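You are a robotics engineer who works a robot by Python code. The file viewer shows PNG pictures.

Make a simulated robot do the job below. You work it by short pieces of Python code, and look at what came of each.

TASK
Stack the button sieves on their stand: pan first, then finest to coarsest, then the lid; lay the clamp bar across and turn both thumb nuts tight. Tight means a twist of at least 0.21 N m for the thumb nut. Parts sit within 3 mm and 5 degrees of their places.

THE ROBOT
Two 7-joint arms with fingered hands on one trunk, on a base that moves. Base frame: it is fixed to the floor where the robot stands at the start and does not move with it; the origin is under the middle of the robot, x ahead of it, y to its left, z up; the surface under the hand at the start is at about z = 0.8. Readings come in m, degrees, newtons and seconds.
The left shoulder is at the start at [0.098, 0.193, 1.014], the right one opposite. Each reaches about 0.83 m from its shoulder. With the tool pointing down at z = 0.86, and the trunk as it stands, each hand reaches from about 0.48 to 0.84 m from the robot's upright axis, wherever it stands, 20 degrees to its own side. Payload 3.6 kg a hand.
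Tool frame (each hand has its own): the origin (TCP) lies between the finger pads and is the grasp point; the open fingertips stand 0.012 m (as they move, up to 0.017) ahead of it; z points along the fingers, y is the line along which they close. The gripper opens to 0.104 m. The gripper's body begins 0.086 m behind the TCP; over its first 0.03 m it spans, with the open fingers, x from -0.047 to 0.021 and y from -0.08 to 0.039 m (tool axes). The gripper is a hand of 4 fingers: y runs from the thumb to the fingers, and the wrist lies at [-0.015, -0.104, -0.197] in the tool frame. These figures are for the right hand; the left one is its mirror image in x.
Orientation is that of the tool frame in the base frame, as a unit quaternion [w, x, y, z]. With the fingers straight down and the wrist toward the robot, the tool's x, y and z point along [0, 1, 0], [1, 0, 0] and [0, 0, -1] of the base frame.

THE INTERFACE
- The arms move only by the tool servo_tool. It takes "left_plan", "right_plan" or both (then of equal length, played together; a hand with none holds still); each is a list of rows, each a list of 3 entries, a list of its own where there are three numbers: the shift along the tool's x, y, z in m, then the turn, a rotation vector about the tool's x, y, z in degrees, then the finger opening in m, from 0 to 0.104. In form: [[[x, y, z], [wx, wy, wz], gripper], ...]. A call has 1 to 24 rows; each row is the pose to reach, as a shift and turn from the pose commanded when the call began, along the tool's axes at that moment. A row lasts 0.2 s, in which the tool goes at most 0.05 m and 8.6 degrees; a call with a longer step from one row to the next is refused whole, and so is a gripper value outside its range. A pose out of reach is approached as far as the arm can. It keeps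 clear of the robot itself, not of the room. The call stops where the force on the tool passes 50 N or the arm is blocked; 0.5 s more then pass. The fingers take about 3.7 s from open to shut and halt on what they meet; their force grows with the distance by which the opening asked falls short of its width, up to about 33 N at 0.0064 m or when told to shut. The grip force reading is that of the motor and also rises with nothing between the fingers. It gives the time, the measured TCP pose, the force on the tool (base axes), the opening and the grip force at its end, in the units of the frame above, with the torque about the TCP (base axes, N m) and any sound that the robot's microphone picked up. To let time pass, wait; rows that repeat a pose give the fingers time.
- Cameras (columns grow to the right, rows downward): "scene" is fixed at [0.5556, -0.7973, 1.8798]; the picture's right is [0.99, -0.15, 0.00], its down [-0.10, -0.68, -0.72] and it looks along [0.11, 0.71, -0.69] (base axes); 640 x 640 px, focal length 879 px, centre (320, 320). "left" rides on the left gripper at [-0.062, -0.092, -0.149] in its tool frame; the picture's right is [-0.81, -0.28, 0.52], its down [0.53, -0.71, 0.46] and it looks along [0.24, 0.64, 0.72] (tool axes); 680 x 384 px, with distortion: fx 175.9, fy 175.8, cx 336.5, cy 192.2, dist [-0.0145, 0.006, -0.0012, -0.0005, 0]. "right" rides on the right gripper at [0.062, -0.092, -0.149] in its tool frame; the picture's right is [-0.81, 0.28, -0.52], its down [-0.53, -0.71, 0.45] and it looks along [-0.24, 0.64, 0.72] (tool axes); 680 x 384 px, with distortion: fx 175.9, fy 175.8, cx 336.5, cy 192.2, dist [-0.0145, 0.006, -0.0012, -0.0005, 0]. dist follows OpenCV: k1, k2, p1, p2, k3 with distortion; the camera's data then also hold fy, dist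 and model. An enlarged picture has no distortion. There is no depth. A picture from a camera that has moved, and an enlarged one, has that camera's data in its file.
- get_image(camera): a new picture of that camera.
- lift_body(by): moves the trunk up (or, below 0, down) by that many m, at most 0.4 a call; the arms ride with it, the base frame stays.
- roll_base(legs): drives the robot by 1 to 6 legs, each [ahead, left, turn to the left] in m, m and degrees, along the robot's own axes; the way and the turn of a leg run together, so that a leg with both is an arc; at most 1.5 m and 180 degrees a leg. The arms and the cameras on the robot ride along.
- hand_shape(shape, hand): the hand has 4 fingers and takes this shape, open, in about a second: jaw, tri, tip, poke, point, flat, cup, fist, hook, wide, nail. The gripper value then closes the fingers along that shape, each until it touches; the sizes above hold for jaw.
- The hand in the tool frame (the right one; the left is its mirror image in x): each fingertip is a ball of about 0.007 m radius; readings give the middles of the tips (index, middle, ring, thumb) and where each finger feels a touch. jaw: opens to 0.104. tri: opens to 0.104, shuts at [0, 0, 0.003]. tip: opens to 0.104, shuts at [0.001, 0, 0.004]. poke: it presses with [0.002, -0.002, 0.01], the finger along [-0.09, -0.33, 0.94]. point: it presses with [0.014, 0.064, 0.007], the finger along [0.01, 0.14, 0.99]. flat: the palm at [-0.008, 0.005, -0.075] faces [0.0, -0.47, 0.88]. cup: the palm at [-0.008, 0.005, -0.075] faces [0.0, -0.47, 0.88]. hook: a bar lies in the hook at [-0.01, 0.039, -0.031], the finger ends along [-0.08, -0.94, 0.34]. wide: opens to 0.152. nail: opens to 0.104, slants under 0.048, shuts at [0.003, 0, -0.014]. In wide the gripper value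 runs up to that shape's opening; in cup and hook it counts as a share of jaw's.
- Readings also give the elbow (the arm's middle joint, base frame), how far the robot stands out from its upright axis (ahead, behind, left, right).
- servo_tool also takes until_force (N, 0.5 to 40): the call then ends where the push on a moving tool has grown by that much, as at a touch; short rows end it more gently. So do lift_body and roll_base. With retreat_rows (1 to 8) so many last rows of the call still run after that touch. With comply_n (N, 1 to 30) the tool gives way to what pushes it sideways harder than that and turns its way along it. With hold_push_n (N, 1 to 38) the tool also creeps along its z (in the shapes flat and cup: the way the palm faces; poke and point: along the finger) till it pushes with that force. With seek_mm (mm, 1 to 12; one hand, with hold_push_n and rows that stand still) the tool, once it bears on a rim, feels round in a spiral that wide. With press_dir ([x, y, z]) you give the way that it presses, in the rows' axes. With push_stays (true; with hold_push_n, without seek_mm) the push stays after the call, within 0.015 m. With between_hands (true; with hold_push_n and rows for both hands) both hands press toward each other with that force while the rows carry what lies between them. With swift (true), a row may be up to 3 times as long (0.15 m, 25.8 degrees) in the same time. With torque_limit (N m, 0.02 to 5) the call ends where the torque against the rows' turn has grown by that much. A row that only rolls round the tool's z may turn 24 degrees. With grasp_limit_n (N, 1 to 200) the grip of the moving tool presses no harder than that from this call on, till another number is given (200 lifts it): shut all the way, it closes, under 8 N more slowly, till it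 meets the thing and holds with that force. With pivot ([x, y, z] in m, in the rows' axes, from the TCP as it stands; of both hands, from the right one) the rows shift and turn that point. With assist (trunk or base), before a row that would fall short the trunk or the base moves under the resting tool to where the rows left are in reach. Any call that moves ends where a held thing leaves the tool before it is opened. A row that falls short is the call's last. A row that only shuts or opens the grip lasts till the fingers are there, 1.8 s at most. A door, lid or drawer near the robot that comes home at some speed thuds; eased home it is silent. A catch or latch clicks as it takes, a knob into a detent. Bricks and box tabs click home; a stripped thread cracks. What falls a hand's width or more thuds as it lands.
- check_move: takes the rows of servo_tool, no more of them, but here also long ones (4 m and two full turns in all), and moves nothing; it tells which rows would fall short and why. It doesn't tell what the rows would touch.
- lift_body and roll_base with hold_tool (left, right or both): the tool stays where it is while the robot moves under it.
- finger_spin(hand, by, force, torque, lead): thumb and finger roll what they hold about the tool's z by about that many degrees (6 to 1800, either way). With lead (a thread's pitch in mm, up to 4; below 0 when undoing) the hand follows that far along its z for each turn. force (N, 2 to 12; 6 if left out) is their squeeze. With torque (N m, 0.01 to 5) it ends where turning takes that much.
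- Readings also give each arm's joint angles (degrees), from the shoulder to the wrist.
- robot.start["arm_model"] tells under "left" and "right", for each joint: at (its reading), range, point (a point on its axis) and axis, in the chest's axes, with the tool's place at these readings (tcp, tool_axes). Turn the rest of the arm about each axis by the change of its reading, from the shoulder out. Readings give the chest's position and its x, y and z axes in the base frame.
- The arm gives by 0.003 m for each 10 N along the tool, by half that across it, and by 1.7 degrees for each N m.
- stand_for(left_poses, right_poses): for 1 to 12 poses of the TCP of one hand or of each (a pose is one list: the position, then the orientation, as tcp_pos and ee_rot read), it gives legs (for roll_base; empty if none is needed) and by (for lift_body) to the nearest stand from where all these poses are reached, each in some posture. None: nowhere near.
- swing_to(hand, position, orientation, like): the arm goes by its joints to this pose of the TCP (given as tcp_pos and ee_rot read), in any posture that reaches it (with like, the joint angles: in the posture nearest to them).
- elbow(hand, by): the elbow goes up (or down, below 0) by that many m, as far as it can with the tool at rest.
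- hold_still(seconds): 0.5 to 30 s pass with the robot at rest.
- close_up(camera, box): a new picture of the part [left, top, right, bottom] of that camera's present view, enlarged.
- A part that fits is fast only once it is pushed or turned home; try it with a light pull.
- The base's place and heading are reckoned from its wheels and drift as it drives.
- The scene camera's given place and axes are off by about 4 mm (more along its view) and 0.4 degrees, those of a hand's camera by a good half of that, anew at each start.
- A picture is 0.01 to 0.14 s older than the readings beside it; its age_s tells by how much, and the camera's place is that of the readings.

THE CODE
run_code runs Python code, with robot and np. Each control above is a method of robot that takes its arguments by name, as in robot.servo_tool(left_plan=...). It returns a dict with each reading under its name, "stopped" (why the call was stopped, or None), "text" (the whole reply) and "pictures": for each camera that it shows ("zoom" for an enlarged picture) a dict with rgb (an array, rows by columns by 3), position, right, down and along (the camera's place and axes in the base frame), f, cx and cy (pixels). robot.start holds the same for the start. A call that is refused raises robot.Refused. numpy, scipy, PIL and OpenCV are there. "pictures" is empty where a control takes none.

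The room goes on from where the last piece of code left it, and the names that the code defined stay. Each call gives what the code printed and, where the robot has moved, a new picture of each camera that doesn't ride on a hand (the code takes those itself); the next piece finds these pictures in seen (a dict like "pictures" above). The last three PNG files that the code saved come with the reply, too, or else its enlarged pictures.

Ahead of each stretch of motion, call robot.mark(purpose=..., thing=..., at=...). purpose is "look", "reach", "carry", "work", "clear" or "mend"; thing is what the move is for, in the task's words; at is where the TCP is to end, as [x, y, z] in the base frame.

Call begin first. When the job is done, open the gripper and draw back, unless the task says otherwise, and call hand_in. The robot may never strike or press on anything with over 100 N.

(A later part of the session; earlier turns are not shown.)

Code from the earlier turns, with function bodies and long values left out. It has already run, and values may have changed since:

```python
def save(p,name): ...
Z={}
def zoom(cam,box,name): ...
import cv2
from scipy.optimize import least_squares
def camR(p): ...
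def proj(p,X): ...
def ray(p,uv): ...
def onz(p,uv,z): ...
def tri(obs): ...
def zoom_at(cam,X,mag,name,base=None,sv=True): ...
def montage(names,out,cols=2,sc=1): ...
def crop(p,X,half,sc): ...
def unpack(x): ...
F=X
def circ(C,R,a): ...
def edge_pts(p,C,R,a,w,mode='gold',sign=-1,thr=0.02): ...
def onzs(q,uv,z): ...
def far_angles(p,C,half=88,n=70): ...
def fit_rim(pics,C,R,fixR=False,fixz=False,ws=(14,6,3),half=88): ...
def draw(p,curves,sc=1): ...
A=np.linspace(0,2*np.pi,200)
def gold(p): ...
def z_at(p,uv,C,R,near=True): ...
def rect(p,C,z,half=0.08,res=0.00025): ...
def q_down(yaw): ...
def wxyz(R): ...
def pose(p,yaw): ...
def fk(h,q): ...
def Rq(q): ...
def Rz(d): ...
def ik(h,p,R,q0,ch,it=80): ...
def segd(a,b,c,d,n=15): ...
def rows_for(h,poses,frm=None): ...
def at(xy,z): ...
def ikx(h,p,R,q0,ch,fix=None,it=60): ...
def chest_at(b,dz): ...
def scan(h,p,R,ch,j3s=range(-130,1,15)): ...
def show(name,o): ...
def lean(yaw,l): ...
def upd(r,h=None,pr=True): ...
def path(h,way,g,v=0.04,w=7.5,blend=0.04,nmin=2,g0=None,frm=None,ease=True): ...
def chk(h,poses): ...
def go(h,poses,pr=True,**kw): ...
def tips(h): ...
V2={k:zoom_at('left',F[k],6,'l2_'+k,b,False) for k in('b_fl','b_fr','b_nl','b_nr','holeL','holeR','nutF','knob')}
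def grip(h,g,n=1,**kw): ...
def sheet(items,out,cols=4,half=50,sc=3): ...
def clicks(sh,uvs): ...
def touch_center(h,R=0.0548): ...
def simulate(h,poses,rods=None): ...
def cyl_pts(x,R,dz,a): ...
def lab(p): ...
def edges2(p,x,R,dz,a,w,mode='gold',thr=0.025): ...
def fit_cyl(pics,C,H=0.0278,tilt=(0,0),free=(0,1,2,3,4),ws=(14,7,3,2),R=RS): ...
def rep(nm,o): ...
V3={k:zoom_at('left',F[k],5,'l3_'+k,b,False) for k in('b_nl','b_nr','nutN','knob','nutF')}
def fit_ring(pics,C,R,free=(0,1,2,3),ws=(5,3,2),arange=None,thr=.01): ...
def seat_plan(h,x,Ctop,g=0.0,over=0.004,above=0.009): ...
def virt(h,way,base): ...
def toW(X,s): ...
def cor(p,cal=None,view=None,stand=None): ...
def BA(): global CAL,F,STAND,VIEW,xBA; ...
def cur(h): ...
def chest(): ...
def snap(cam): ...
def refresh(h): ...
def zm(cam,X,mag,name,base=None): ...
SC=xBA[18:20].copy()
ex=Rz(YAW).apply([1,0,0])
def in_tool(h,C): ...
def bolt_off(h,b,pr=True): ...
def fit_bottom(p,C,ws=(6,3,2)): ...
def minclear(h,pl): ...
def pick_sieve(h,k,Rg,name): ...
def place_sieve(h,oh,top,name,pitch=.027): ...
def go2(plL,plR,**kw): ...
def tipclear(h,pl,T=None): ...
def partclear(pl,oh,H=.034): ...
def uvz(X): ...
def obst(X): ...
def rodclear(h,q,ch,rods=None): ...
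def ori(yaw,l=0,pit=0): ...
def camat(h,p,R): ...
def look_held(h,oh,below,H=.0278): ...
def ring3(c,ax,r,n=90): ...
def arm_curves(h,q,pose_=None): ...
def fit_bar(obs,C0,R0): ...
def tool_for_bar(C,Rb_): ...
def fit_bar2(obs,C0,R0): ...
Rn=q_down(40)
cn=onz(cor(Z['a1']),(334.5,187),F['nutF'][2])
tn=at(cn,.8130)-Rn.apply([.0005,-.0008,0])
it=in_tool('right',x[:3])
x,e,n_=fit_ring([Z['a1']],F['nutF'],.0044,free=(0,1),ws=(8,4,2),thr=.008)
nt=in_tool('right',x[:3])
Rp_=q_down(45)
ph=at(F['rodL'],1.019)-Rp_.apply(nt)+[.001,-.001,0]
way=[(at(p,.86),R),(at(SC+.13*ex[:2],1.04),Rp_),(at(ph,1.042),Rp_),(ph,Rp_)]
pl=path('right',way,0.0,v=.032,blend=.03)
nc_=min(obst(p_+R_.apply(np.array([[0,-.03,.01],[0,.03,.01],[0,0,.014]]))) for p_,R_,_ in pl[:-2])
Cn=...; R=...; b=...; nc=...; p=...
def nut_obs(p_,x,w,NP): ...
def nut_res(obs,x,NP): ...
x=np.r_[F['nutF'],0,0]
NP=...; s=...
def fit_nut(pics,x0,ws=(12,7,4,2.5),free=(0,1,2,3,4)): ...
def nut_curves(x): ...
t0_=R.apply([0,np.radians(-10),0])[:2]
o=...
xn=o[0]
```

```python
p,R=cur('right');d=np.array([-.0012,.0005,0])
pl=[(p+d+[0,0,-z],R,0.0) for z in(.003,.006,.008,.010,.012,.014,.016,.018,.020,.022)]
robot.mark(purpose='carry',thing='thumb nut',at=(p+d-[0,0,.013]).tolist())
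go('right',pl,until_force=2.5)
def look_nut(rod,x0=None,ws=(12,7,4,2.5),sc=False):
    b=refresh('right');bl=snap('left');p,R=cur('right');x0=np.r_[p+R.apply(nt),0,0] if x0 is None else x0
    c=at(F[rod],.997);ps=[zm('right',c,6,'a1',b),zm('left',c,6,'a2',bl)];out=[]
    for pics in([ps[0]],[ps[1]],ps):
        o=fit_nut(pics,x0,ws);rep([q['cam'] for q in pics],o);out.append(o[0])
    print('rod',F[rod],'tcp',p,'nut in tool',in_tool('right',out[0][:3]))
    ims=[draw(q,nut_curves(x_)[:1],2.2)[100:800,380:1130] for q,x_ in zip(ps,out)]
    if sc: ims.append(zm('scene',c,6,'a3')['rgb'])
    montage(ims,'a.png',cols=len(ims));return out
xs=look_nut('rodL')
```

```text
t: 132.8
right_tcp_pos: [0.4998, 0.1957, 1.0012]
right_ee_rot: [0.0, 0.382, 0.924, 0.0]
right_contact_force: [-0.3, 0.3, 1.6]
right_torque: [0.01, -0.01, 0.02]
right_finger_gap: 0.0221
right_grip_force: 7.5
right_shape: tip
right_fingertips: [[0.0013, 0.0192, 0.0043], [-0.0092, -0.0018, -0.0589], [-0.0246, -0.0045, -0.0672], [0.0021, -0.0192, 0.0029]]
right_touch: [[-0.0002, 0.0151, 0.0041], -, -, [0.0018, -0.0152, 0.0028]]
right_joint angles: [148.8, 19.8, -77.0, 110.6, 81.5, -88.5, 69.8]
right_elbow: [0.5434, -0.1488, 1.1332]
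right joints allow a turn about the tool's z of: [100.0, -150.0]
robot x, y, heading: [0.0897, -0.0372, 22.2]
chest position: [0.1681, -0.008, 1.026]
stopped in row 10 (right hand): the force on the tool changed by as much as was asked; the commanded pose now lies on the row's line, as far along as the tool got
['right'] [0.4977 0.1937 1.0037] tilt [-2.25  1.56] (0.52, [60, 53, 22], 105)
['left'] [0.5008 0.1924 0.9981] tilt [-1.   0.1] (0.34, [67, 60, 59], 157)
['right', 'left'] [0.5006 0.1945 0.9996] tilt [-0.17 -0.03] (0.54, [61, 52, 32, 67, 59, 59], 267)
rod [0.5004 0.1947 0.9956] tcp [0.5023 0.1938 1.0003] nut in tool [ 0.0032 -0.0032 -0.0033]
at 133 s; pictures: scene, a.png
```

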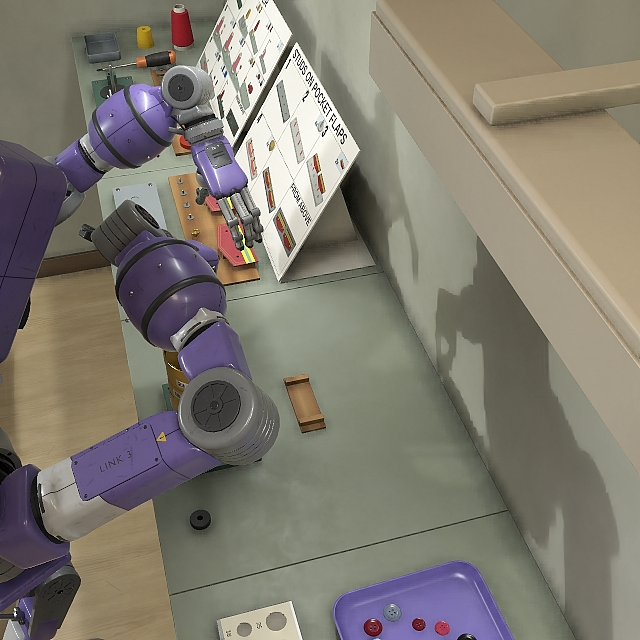

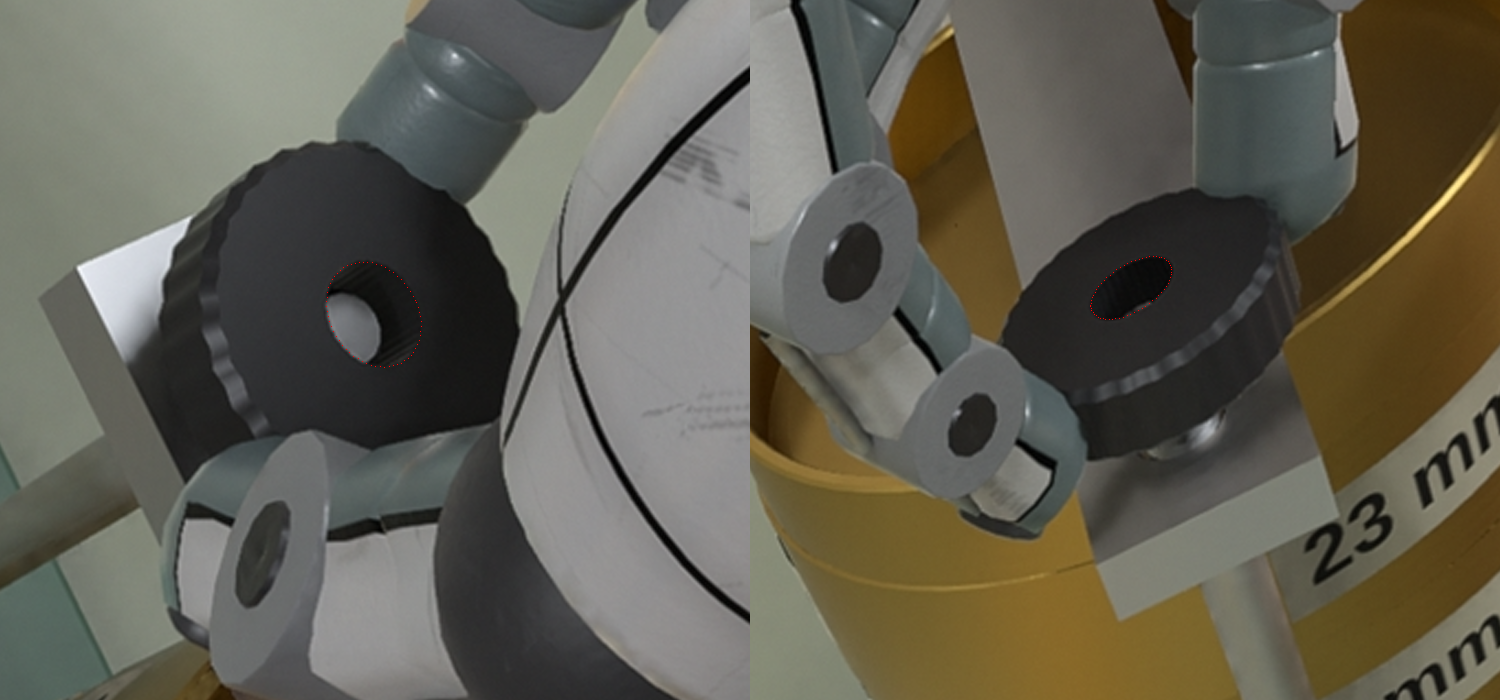

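```python
def nut_z(rod,z0):
    l=zm('left',at(F[rod],.997),6,'a2');o=fit_nut([l],np.r_[F[rod][:2],z0,0,0],free=(0,2));rep('nut (left cam)',o);return o[0][2]
zL=[nut_z('rodL',1.0)];L0=Z['a2']
robot.mark(purpose='work',thing='thumb nut',at=at(F['rodL'],.996).tolist())
upd(robot.finger_spin(hand='right',by=360,force=6,torque=0.1,lead=1.25),'right')
zL.append(nut_z('rodL',.999));print(zL)
xs=look_nut('rodL',np.r_[F['rodL'][:2],zL[-1],0,0])
```

```text
nut (left cam) [0.5004 0.1947 0.9996] tilt [0. 0.] (0.48, [67, 55, 62], 160)
t: 151.4
right_tcp_pos: [0.4989, 0.1949, 0.9993]
right_ee_rot: [0.0, 0.382, 0.924, 0.0]
right_contact_force: [0.0, -0.1, 0.5]
right_torque: [-0.01, -0.03, -0.03]
right_finger_gap: 0.0297
right_grip_force: 0.0
right_shape: tip
right_fingertips: [[0.0068, 0.0233, 0.0052], [-0.0092, -0.0035, -0.0519], [-0.0249, -0.0062, -0.0588], [-0.0049, -0.0234, 0.0029]]
right_joint angles: [148.7, 19.9, -77.1, 110.8, 81.4, -88.5, 69.9]
right_elbow: [0.5464, -0.1489, 1.13]
robot x, y, heading: [0.0897, -0.0372, 22.2]
chest position: [0.1682, -0.008, 1.026]
fingers rolled: 357.0
strokes: 9
nut (left cam) [0.5004 0.1947 0.9979] tilt [0. 0.] (0.51, [65, 67, 49], 154)
[np.float64(0.9996473629633209), np.float64(0.9979065254113666)]
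['right'] [0.499  0.1952 0.9999] tilt [0.27 1.06] (0.52, [53, 65, 48], 143)
['left'] [0.501  0.1898 0.9947] tilt [-1.63 -0.51] (0.25, [65, 68, 51], 167)
['right', 'left'] [0.5002 0.1954 0.9983] tilt [-0.01  0.  ] (0.61, [52, 67, 48, 64, 64, 50], 266)
rod [0.5004 0.1947 0.9956] tcp [0.5012 0.1941 1.0005] nut in tool [ 0.0023 -0.0008  0.0006]
at 151 s; pictures: scene, a.png
```

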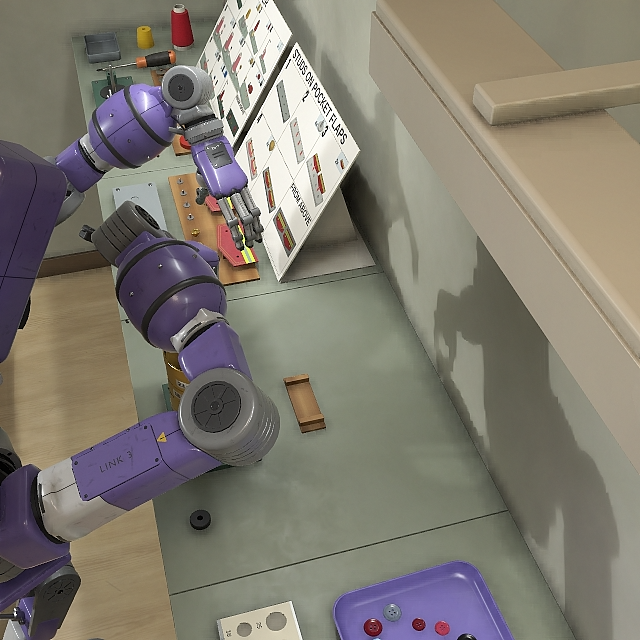

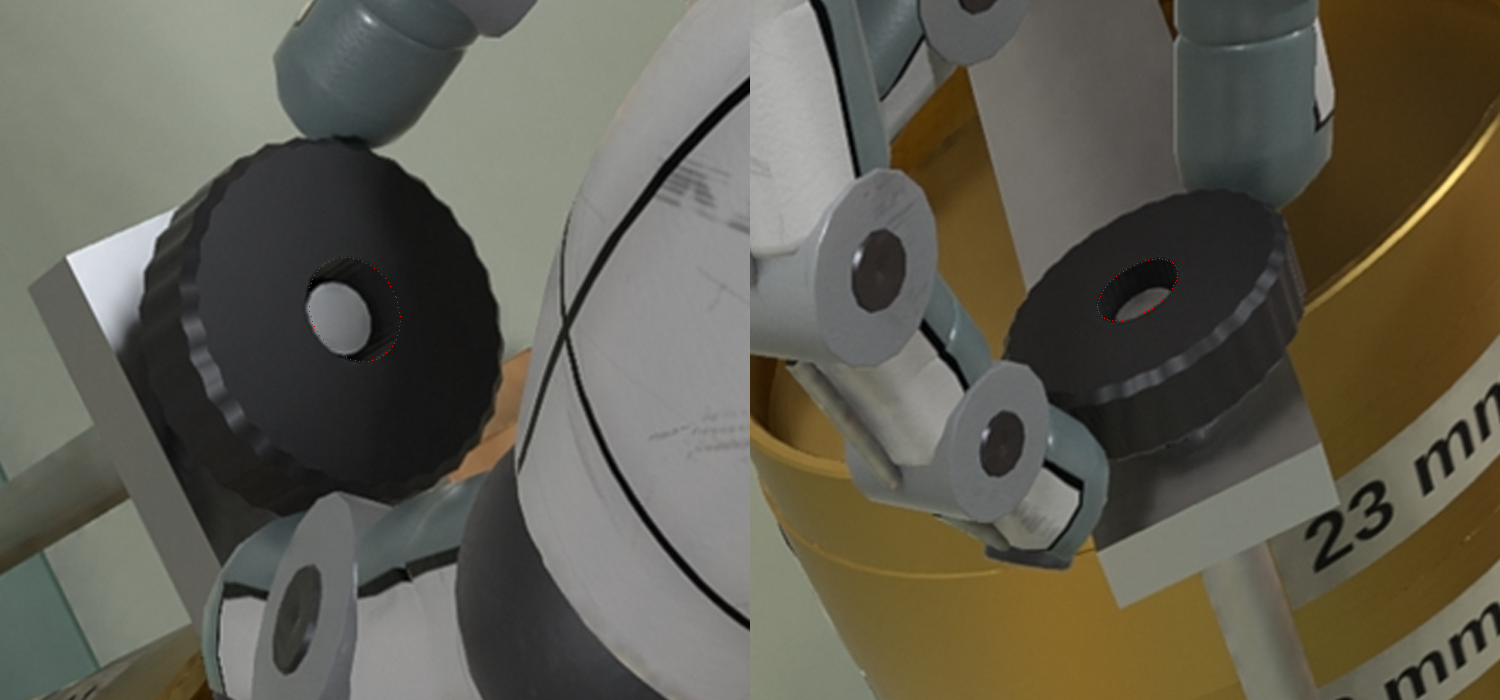

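```python
upd(robot.finger_spin(hand='right',by=400,force=6,torque=0.06,lead=1.5),'right')
zL.append(nut_z('rodL',.9965));print(zL)
xs=look_nut('rodL',np.r_[F['rodL'][:2],zL[-1],0,0])
montage([zm('left',at(SC,.985),6,'tmp')['rgb'],zm('right',at(F['rodR'],.985),4,'tmp')['rgb']],'b.png',sc=1.3)
```

```text
t: 173.9
right_tcp_pos: [0.499, 0.1952, 0.997]
right_ee_rot: [0.0, 0.382, 0.924, 0.0]
right_contact_force: [0.0, -0.4, 0.6]
right_mean force: [-0.34, -0.32, 0.14]
right_torque: [-0.03, 0.02, -0.04]
right_finger_gap: 0.0307
right_grip_force: 0.1
right_shape: tip
right_fingertips: [[0.0066, 0.0233, 0.0042], [-0.0092, -0.0028, -0.0515], [-0.0252, -0.0074, -0.0583], [-0.0082, -0.0218, 0.0036]]
right_joint angles: [148.5, 19.9, -77.2, 111.0, 81.2, -88.4, 70.0]
right_elbow: [0.5433, -0.1492, 1.1307]
robot x, y, heading: [0.0897, -0.0372, 22.2]
chest position: [0.1682, -0.008, 1.026]
fingers rolled: 398.0
strokes: 10
nut (left cam) [0.5004 0.1947 0.9959] tilt [0. 0.] (0.5, [59, 70, 44], 151)
[np.float64(0.9996473629633209), np.float64(0.9979065254113666), np.float64(0.99591481860546)]
['right'] [0.5008 0.1945 0.9963] tilt [0.19 0.16] (0.39, [46, 68, 51], 142)
['left'] [0.5006 0.1932 0.9948] tilt [-1.45 -0.17] (0.27, [58, 70, 47], 164)
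['right', 'left'] [0.5005 0.1948 0.996 ] tilt [-1.11 -1.63] (0.53, [47, 64, 43, 58, 56, 47], 231)
rod [0.5004 0.1947 0.9956] tcp [0.503  0.1934 0.9971] nut in tool [ 0.0023 -0.0008  0.0008]
at 174 s; pictures: scene, a.png, b.png
```

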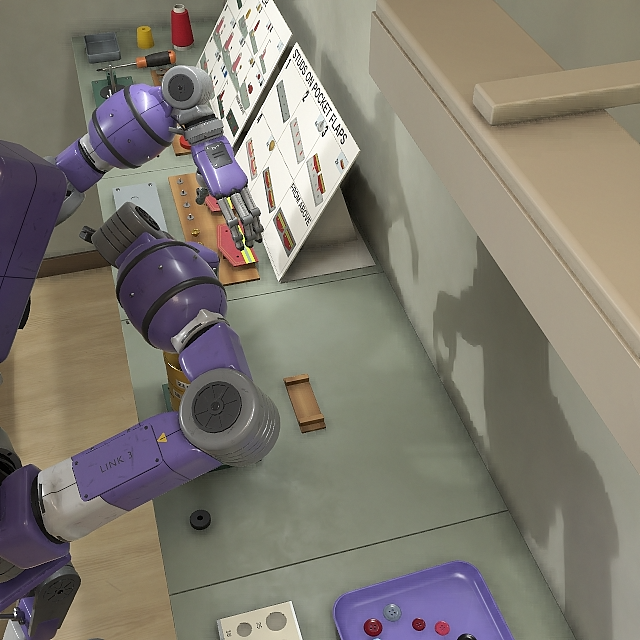

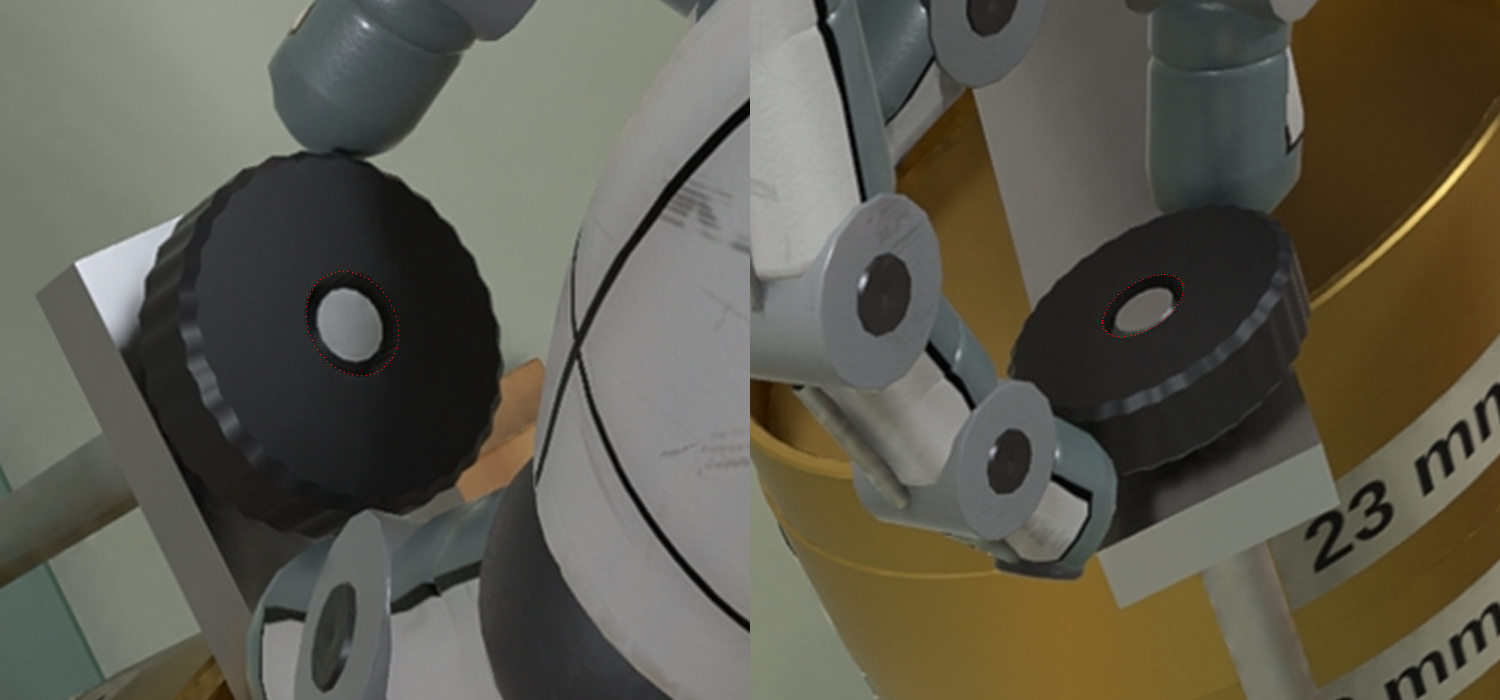

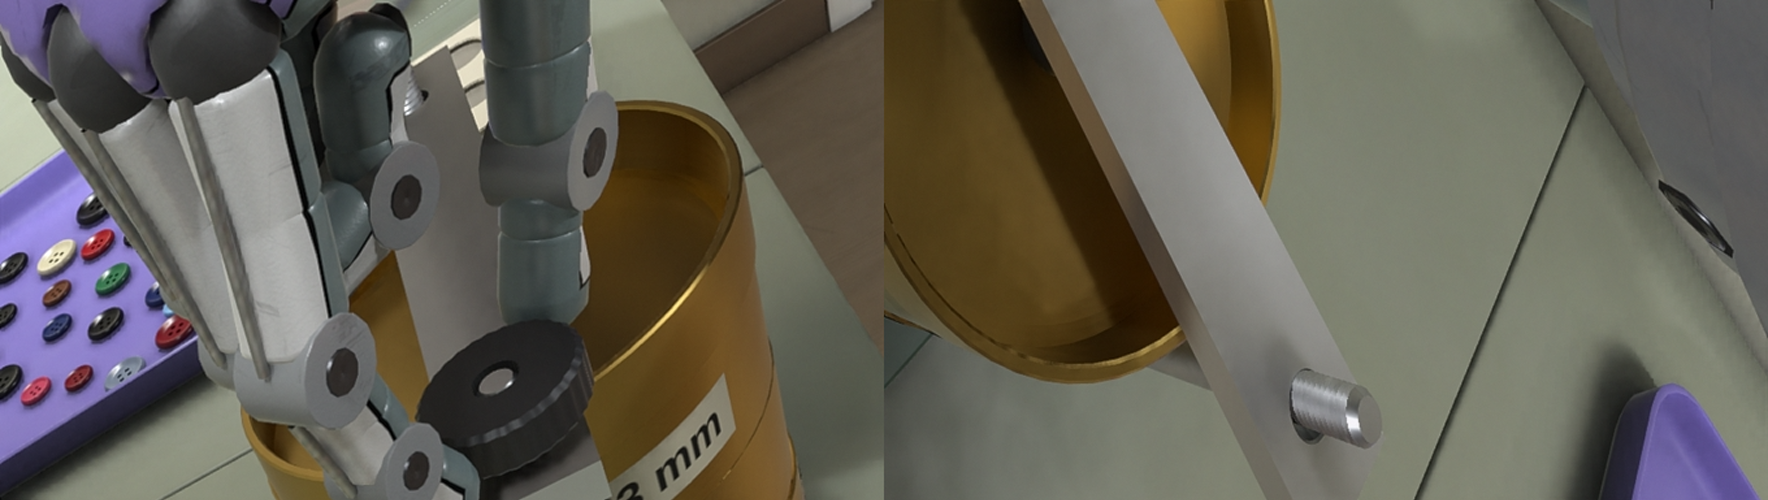

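```python
p,R=cur('right');Rn=q_down(102);tn=at(F['nutN'],.8130)-Rn.apply([.0005,-.0008,0])
way=[(at(p,1.035),R),(at(tn+[.01,.01,0],1.035),q_down(92)),(at(tn,.95),Rn),(at(tn,.845),Rn)]
pl=path('right',way,0.046,v=.035,blend=.035);simulate('right',pl+[(tn,Rn,0)])
tc=min(obst(p_+R_.apply(np.array([[0,-.035,.003],[0,-.04,-.04],[0,.055,-.02],[0,.035,.003]])))-.008 for p_,R_,_ in pl[2:]);print(tc)
if tc>.015 and minclear('right',pl)>.02 and chk('right',pl+[(tn,Rn,.046)]):
    robot.mark(purpose='reach',thing='thumb nut',at=tn.tolist())
    go('right',[(p+[0,0,.003],R,.046)]+pl)
    b=refresh('right');o=fit_nut([zm('right',F['nutN'],6,'a1',b)],np.r_[F['nutN'],0,0],free=(0,1));rep('nut',o)
    if np.linalg.norm(o[0][:3]-F['nutN'])<.003 and o[3]>100:
        tn=at(o[0],.8130)-Rn.apply([.0005,-.0008,0])
        go('right',path('right',[(tn,Rn)],.046,v=.012),pr=False)
        b=refresh('right');o=fit_nut([zm('right',F['nutN'],6,'a1',b)],np.r_[F['nutN'],0,0],free=(0,1));it=in_tool('right',o[0][:3]);print(it)
        if abs(it[0]-.0005)<.002 and abs(it[1])<.004: grip('right',0.0,grasp_limit_n=8)
    b=refresh('right');nc=[circ(F['nutN'],.015,A),circ(F['nutN'],.0042,A[::3])]
    montage([draw(zm('right',F['nutN'],6,'a1',b),nc),zm('left',at(SC,.97),4,'a2')['rgb'],zm('scene',at(SC,.97),6,'a3')['rgb']],'a.png')
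```

```text
[0.503 0.193 1.012] e0.000 [150.  20. -76. 109.  83. -89.  69.] clear 60 palm tcp-rod 2 elbow [ 0.54 -0.15  1.14]
[0.503 0.186 1.031] e0.000 [151.  21. -74. 108.  85. -90.  65.] clear 78 palm tcp-rod 9 elbow [ 0.54 -0.16  1.14]
[0.502 0.156 1.035] e0.000 [150.  27. -71. 113.  88. -89.  59.] clear 85 palm tcp-rod 38 elbow [ 0.54 -0.19  1.13]
[0.501 0.123 1.035] e0.000 [148.  34. -68. 117.  92. -87.  51.] clear 95 palm tcp-rod 72 elbow [ 0.55 -0.23  1.12]
[0.5   0.089 1.035] e0.000 [146.  40. -65. 120.  97. -86.  42.] clear 89 palm tcp-rod 41 elbow [ 0.54 -0.26  1.11]
[0.499 0.056 1.035] e0.000 [143.  47. -61. 123. 103. -85.  33.] clear 81 palm tcp-rod 20 elbow [ 0.54 -0.29  1.09]
[0.498 0.022 1.035] e0.000 [141.  53. -58. 124. 109. -85.  22.] clear 80 palm tcp-rod 36 elbow [ 0.53 -0.33  1.08]
[ 0.497 -0.011  1.035] e0.000 [138.  59. -54. 124. 116. -86.  12.] clear 87 palm tcp-rod 67 elbow [ 0.51 -0.35  1.06]
[ 0.496 -0.042  1.032] e0.000 [135.  64. -52. 123. 122. -87.   1.] clear 98 palm tcp-rod 97 elbow [ 0.5  -0.38  1.05]
[ 0.493 -0.053  1.007] e0.000 [131.  68. -51. 126. 123. -85.  -6.] clear 84 palm tcp-rod 108 elbow [ 0.49 -0.39  1.04]
[ 0.489 -0.057  0.974] e0.000 [125.  72. -52. 130. 123. -81. -12.] clear 67 palm tcp-rod 113 elbow [ 0.47 -0.4   1.03]
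[ 0.486 -0.059  0.94 ] e0.000 [120.  75. -54. 133. 121. -77. -18.] clear 57 palm tcp-rod 116 elbow [ 0.46 -0.42  1.02]
[ 0.486 -0.059  0.907] e0.000 [115.  77. -56. 135. 117. -73. -21.] clear 55 palm tcp-rod 116 elbow [ 0.45 -0.42  1.01]
[ 0.486 -0.059  0.873] e0.000 [111.  79. -59. 137. 113. -68. -23.] clear 55 palm tcp-rod 116 elbow [ 0.44 -0.43  1.  ]
[ 0.486 -0.059  0.853] e0.000 [108.  80. -61. 138. 110. -65. -25.] clear 55 palm tcp-rod 116 elbow [ 0.44 -0.43  1.  ]
[ 0.486 -0.059  0.845] e0.000 [107.  80. -62. 138. 109. -64. -25.] clear 55 palm tcp-rod 116 elbow [ 0.44 -0.43  1.  ]
[ 0.486 -0.059  0.813] e0.000 [103.  81. -65. 138. 104. -60. -27.] clear 55 palm tcp-rod 116 elbow [ 0.44 -0.43  0.99]
0.02988065578623693
least rod clearance (np.float64(0.0553), 'palm') [107.  80. -62. 138. 109. -64. -25.]
17 rows: every row is in reach
right fingertips at the last pose, as now bent (base frame): [[0.472, -0.037, 0.809], [0.494, -0.059, 0.864], [0.51, -0.059, 0.871], [0.497, -0.077, 0.81]]
t: 177.8
right_tcp_pos: [0.4837, -0.0567, 0.846]
right_ee_rot: [-0.001, -0.107, 0.994, 0.001]
right_contact_force: [0.3, -0.6, 0.6]
right_torque: [-0.04, -0.01, 0.01]
right_finger_gap: 0.043
right_grip_force: 0.0
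right_shape: tip
right_fingertips: [[0.0003, 0.0302, 0.0043], [-0.0088, -0.0028, -0.0473], [-0.0248, -0.0071, -0.0548], [-0.0003, -0.0306, 0.003]]
right_joint angles: [105.1, 79.7, -59.3, 138.5, 108.7, -64.4, -24.5]
right_elbow: [0.4442, -0.4329, 0.9973]
right joints allow a turn about the tool's z of: [10.0, -190.0]
robot x, y, heading: [0.0897, -0.0372, 22.2]
chest position: [0.1683, -0.008, 1.0258]
nut [ 0.4861 -0.0616  0.8134] tilt [0. 0.] (0.26, [66, 64, 59], 177)
[ 0.0013 -0.0005 -0.0013]
t: 180.7
right_tcp_pos: [0.4844, -0.0607, 0.8124]
right_ee_rot: [0.0, -0.107, 0.994, 0.001]
right_contact_force: [0.3, -0.1, 0.8]
right_mean force: [-0.22, 0.0, 0.22]
right_torque: [0.03, -0.02, 0.03]
right_finger_gap: 0.0231
right_grip_force: 8.2
right_shape: tip
right_fingertips: [[0.0, 0.0179, 0.0042], [-0.0079, -0.0032, -0.0517], [-0.0248, -0.0068, -0.06], [-0.0009, -0.0203, 0.003]]
right_touch: [[0.0005, 0.0149, 0.0033], -, -, [-0.0016, -0.0136, 0.0031]]
right_joint angles: [100.2, 80.8, -62.0, 138.5, 104.3, -60.2, -27.6]
right_elbow: [0.4367, -0.4362, 0.9918]
right joints allow a turn about the tool's z of: [10.0, -190.0]
robot x, y, heading: [0.0897, -0.0372, 22.2]
chest position: [0.1682, -0.008, 1.0258]
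at 181 s; pictures: scene, a.png
```

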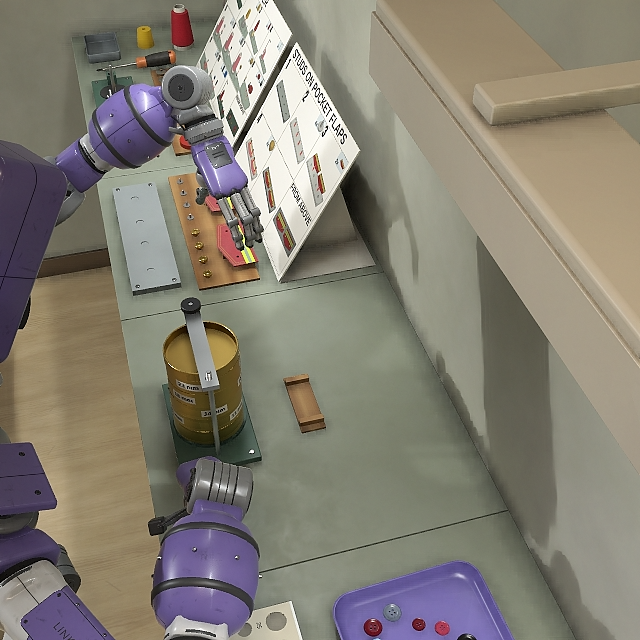

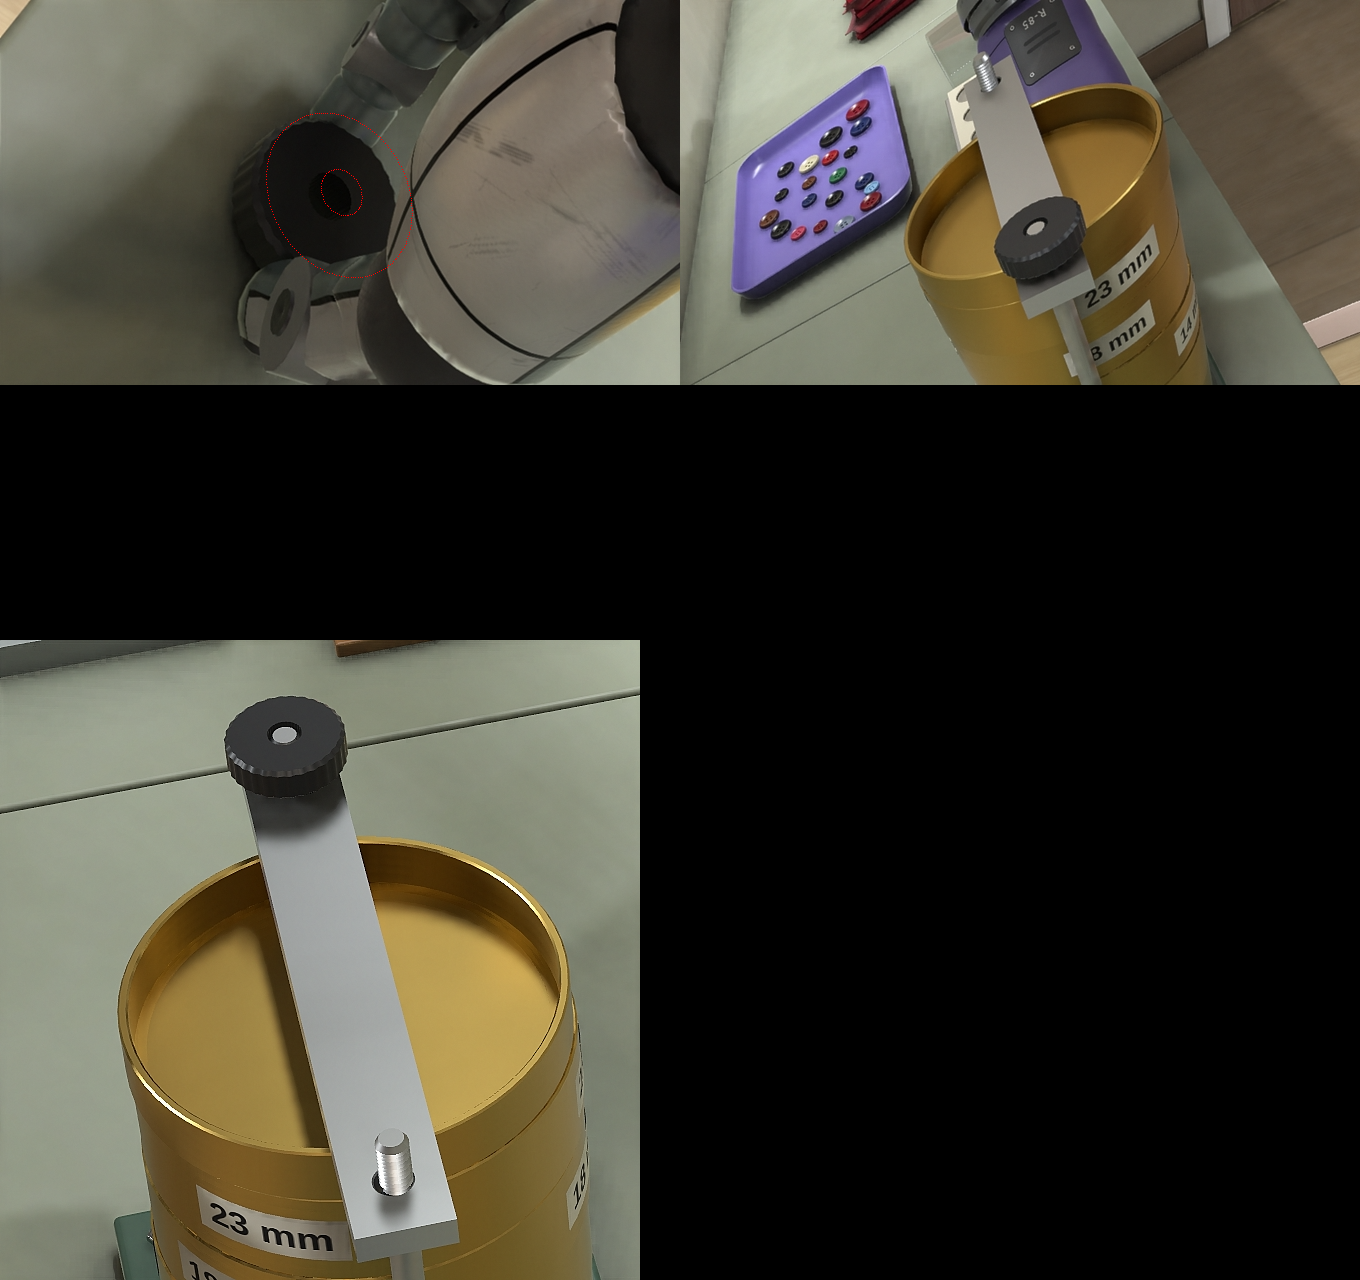

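```python
o=fit_nut([Z['a1']],np.r_[F['nutN'],0,0],free=(0,1));rep('held',o);nt=in_tool('right',o[0][:3]);print(nt)
p,R=cur('right');Rp_=q_down(48);ph=at(F['rodR'],1.018)-Rp_.apply(nt)
way=[(at(p,.90),R),(at(p+[.015,.012,0],1.04),q_down(72)),(at(ph,1.04),Rp_),(ph,Rp_)]
pl=path('right',way,0.0,v=.032,blend=.03)
nc_=min(obst(p_+R_.apply(np.array([[0,-.03,.01],[0,.03,.01],[0,.05,-.02],[0,0,.014]]))) for p_,R_,_ in pl[:-2]);print(nc_)
if nc_>.012 and minclear('right',pl)>.02 and chk('right',pl):
    robot.mark(purpose='carry',thing='thumb nut',at=(ph-[0,0,.018]).tolist())
    go('right',pl)
    xs=look_nut('rodR',sc=True);b=refresh('right');dv=bolt_off('right',b);print(dv,bolt_off('left',snap('left')))
    print('other nut as seen by right',fit_nut([zm('right',F['rodL'],6,'tmp',b)],np.r_[F['rodL'][:2],.996,0,0],free=(0,1)))
```

```text
held [ 0.4844 -0.0626  0.8134] tilt [0. 0.] (0.47, [66, 46, 37], 111)
[ 0.0016 -0.0007 -0.0011]
0.026858537896985196
least rod clearance (np.float64(0.0557), 'palm') [142.  45. -62. 127.  91. -94.  57.]
14 rows: every row is in reach
right fingertips at the last pose, as now bent (base frame): [[0.533, 0.068, 1.013], [0.525, 0.047, 1.069], [0.535, 0.033, 1.077], [0.507, 0.039, 1.014]]
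t: 184.0
right_tcp_pos: [0.5207, 0.0546, 1.0157]
right_ee_rot: [-0.002, 0.357, 0.934, -0.003]
right_contact_force: [0.2, 0.3, -0.3]
right_torque: [-0.03, -0.02, 0.0]
right_finger_gap: 0.0231
right_grip_force: 7.9
right_shape: tip
right_fingertips: [[0.0, 0.0179, 0.0042], [-0.0087, -0.0024, -0.0588], [-0.0256, -0.0042, -0.0652], [-0.0009, -0.0203, 0.003]]
right_touch: [[0.0011, 0.0154, 0.0036], -, -, [0.0003, -0.0143, 0.0027]]
right_joint angles: [144.1, 45.0, -64.4, 125.9, 91.2, -92.8, 56.9]
right_elbow: [0.5419, -0.2847, 1.0935]
right joints allow a turn about the tool's z of: [80.0, -160.0]
robot x, y, heading: [0.0897, -0.0372, 22.2]
chest position: [0.1683, -0.0079, 1.0254]
['right'] [0.5209 0.0556 1.0168] tilt [-0.63  1.63] (0.4, [67, 54, 48], 150)
['left'] [0.5213 0.0526 1.0159] tilt [-2.29  0.68] (0.23, [67, 58, 41], 160)
['right', 'left'] [0.5208 0.0556 1.017 ] tilt [-1.83  0.97] (0.39, [67, 55, 50, 67, 58, 42], 293)
rod [0.5193 0.0524 0.9956] tcp [0.5225 0.0547 1.0158] nut in tool [ 0.0018 -0.0004 -0.001 ]
b_nl [0.1581 1.0821] 4622
b_nr [-0.2328  1.2191] 4975
b_fr [-0.172   1.0822] 4809
b_fl [0.1088 0.9058] 4937
[-0.0001  0.0011] [0.0001 0.0009]
other nut as seen by right (array([0.5004, 0.1959, 0.996 , 0.    , 0.    ]), 0.25, [55, 61, 57], 161)
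at 184 s; pictures: scene
```

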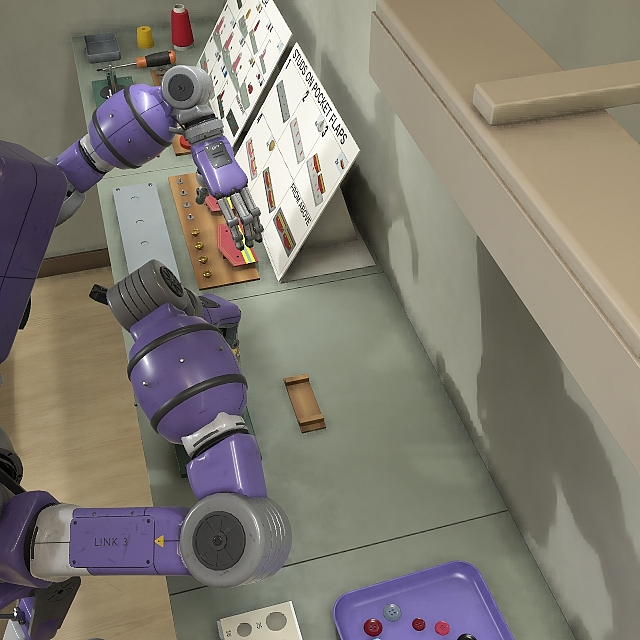

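```python
p,R=cur('right');d=np.array([-.0012,-.0019,0])
pl=[(p+d+[0,0,-z],R,0.0) for z in(.002,.004,.006,.008,.010,.012,.014,.016,.018,.020,.0215)]
robot.mark(purpose='carry',thing='thumb nut',at=(p+d-[0,0,.017]).tolist())
go('right',pl,until_force=2.5)
xs=look_nut('rodR')
```

```text
t: 186.8
right_tcp_pos: [0.5193, 0.0532, 0.999]
right_ee_rot: [-0.001, 0.356, 0.935, -0.003]
right_contact_force: [0.0, 0.4, 0.9]
right_torque: [0.04, -0.01, 0.01]
right_finger_gap: 0.0231
right_grip_force: 8.1
right_shape: tip
right_fingertips: [[0.0, 0.0179, 0.0042], [-0.0087, -0.0024, -0.0588], [-0.0256, -0.0042, -0.0652], [0.0013, -0.0209, 0.0032]]
right_touch: [[0.0012, 0.0151, 0.0037], -, -, [-0.0002, -0.0139, 0.0027]]
right_joint angles: [141.9, 46.3, -64.8, 128.8, 89.4, -91.7, 58.0]
right_elbow: [0.5368, -0.2893, 1.0826]
right joints allow a turn about the tool's z of: [90.0, -180.0]
robot x, y, heading: [0.0897, -0.0372, 22.2]
chest position: [0.1683, -0.0079, 1.0254]
stopped in row 11 (right hand): the force on the tool changed by as much as was asked; the commanded pose now lies on the row's line, as far along as the tool got
['right'] [0.5176 0.0513 1.0009] tilt [-1.78  0.86] (0.54, [64, 57, 33], 124)
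['left'] [0.5195 0.0487 0.9982] tilt [-1.82 -0.37] (0.22, [67, 58, 50], 164)
['right', 'left'] [0.5188 0.0517 0.9993] tilt [-1.65 -0.98] (0.57, [64, 52, 30, 67, 58, 41], 223)
rod [0.5193 0.0524 0.9956] tcp [0.5206 0.0506 0.9978] nut in tool [ 0.0027 -0.0015 -0.0032]
at 187 s; pictures: scene, a.png
```

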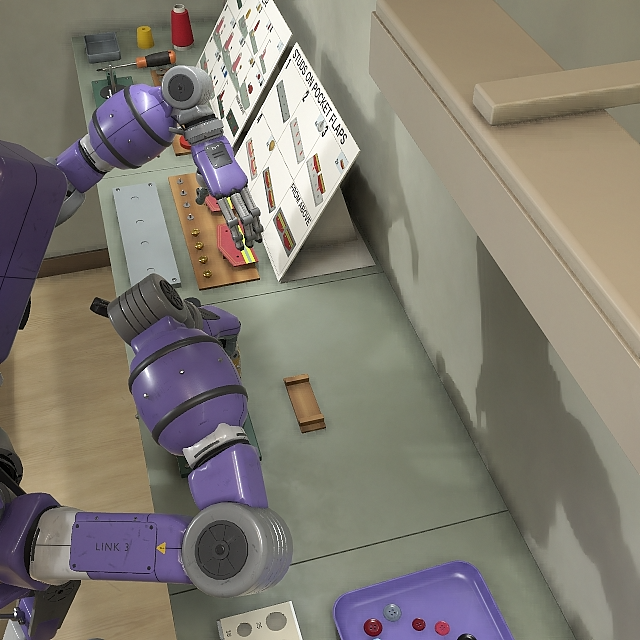

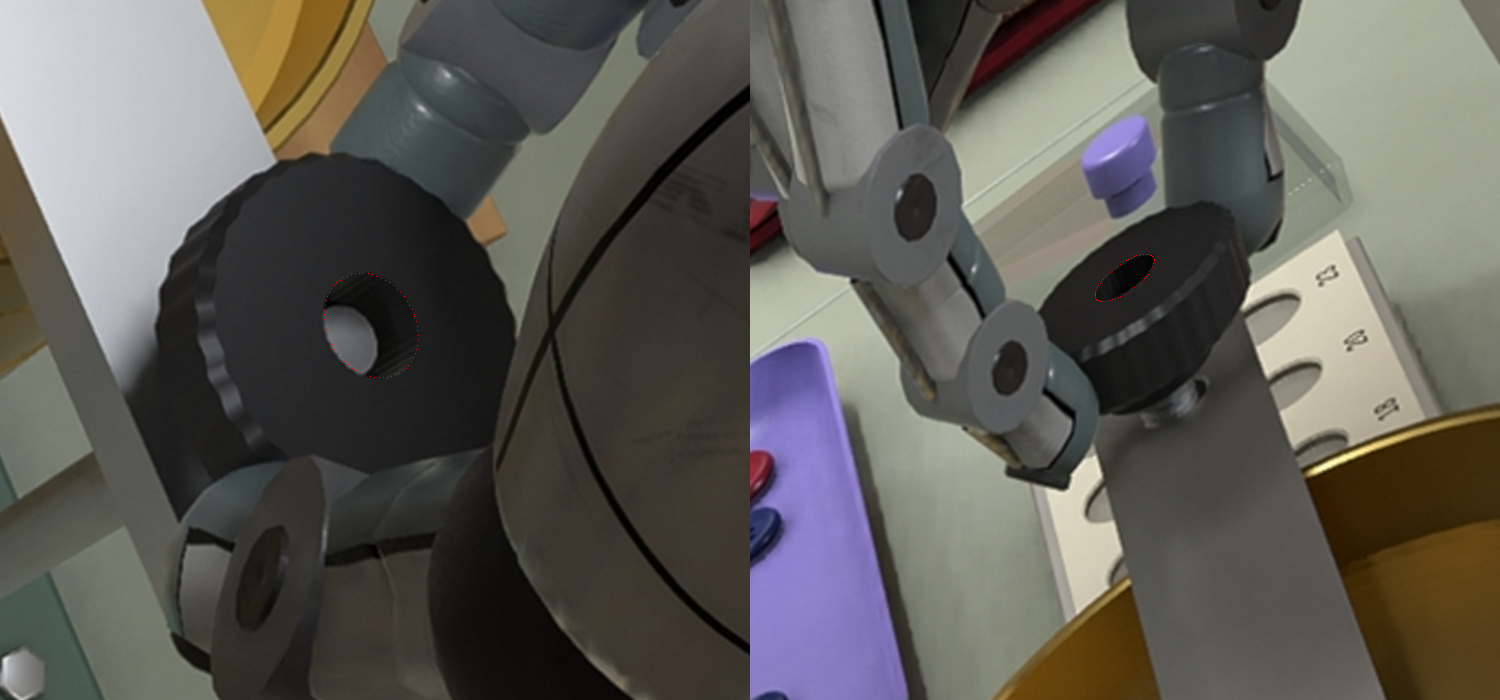

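```python
robot.mark(purpose='work',thing='thumb nut',at=at(F['rodR'],.9955).tolist())
upd(robot.finger_spin(hand='right',by=1000,force=6,torque=0.09,lead=1.5),'right')
z=nut_z('rodR',.996)
xs=look_nut('rodR',np.r_[F['rodR'][:2],z,0,0])
```

```text
t: 234.4
right_tcp_pos: [0.52, 0.0518, 0.9947]
right_ee_rot: [-0.002, 0.356, 0.934, -0.004]
right_contact_force: [-0.4, -0.5, -0.3]
right_torque: [0.05, -0.03, -0.03]
right_finger_gap: 0.0279
right_grip_force: 0.1
right_shape: tip
right_fingertips: [[0.0081, 0.0222, 0.0045], [-0.0079, -0.0031, -0.0513], [-0.0248, -0.0046, -0.0596], [-0.0081, -0.0217, 0.0036]]
right_joint angles: [141.4, 46.6, -65.0, 129.3, 88.9, -91.4, 58.1]
right_elbow: [0.5422, -0.2892, 1.0846]
robot x, y, heading: [0.0897, -0.0372, 22.2]
chest position: [0.1683, -0.008, 1.0254]
fingers rolled: 1000.0
strokes: 24
nut (left cam) [0.519  0.0524 0.9948] tilt [0. 0.] (0.64, [45, 49, 43], 91)
['right'] [0.5162 0.0514 0.998 ] tilt [7.43 1.67] (0.62, [33, 59, 42], 91)
['left'] [0.5195 0.0479 0.993 ] tilt [-2.11 -0.44] (0.22, [56, 54, 44], 134)
['right', 'left'] [0.5184 0.0533 0.9953] tilt [-1.26 -0.03] (0.48, [45, 70, 42, 57, 47, 41], 246)
rod [0.5193 0.0524 0.9956] tcp [0.5206 0.0517 0.9946] nut in tool [ 0.0031 -0.0031 -0.0034]
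at 234 s; pictures: scene, a.png
```

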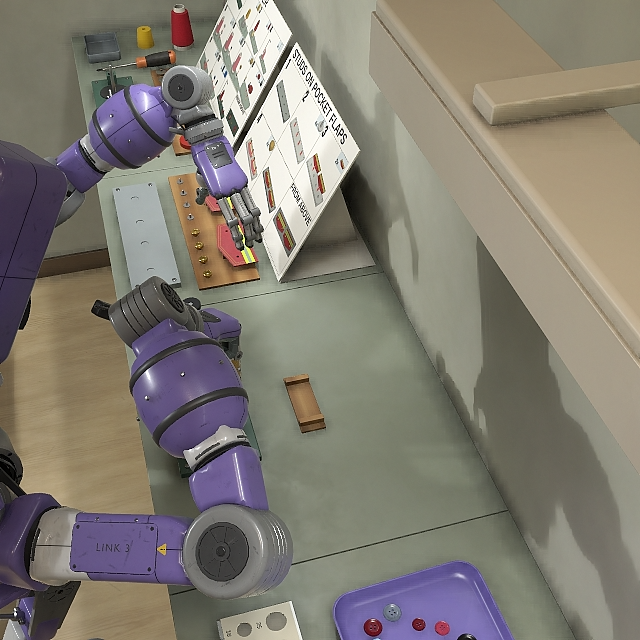

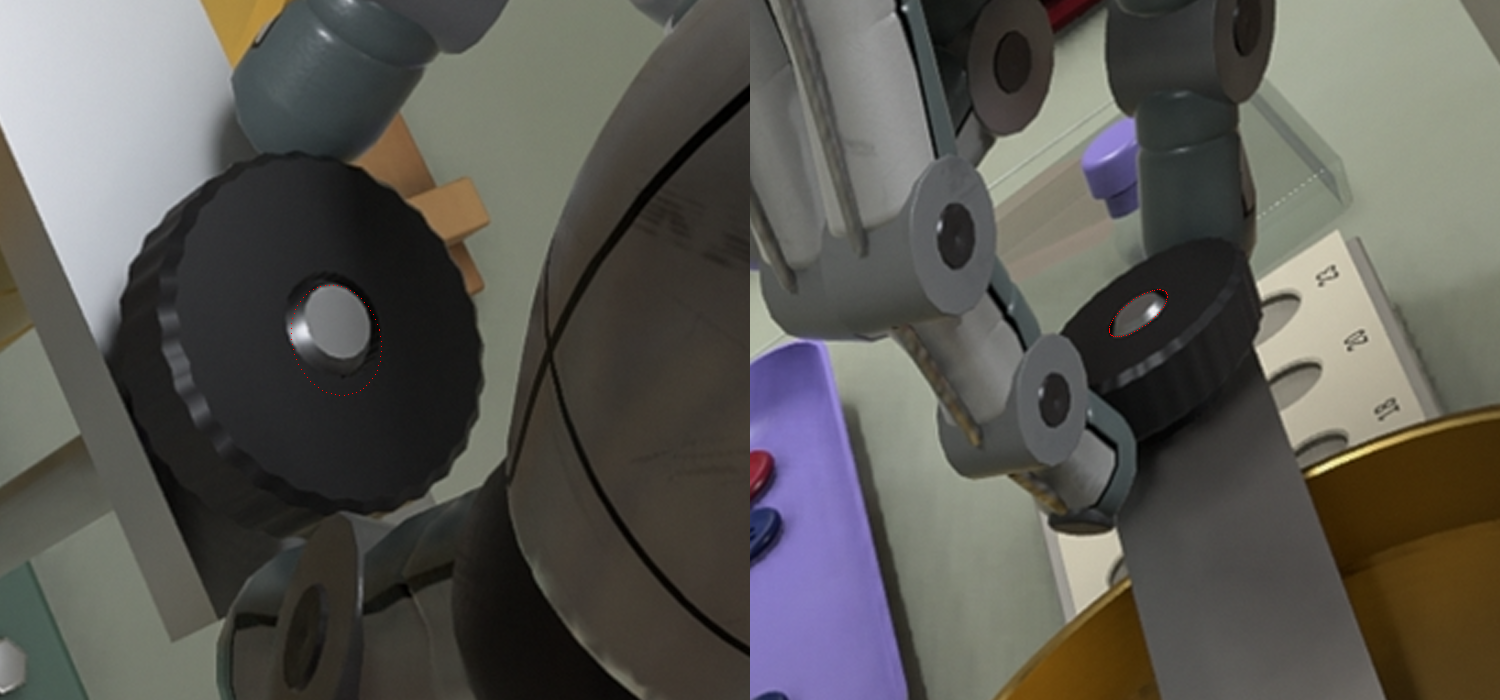

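```python
l=zm('left',at(F['rodL'],.997),6,'a2');b=refresh('right');r_=zm('right',at(F['rodL'],.985),5,'a1',b)
montage([L0['rgb'],l['rgb'],r_['rgb'],zm('right',at(F['rodR'],.985),4,'tmp',b)['rgb']],'a.png',sc=1.4)
print(L0['cx'],L0['cy'],l['cx'],l['cy'],tips('right'))
```

```text
38.2 753.0 38.2 747.1 [[0.5294 0.0736 0.9899]
 [0.5246 0.0445 1.0459]
 [0.5362 0.0321 1.0543]
 [0.5121 0.0301 0.9912]]
at 234 s; pictures: a.png
```

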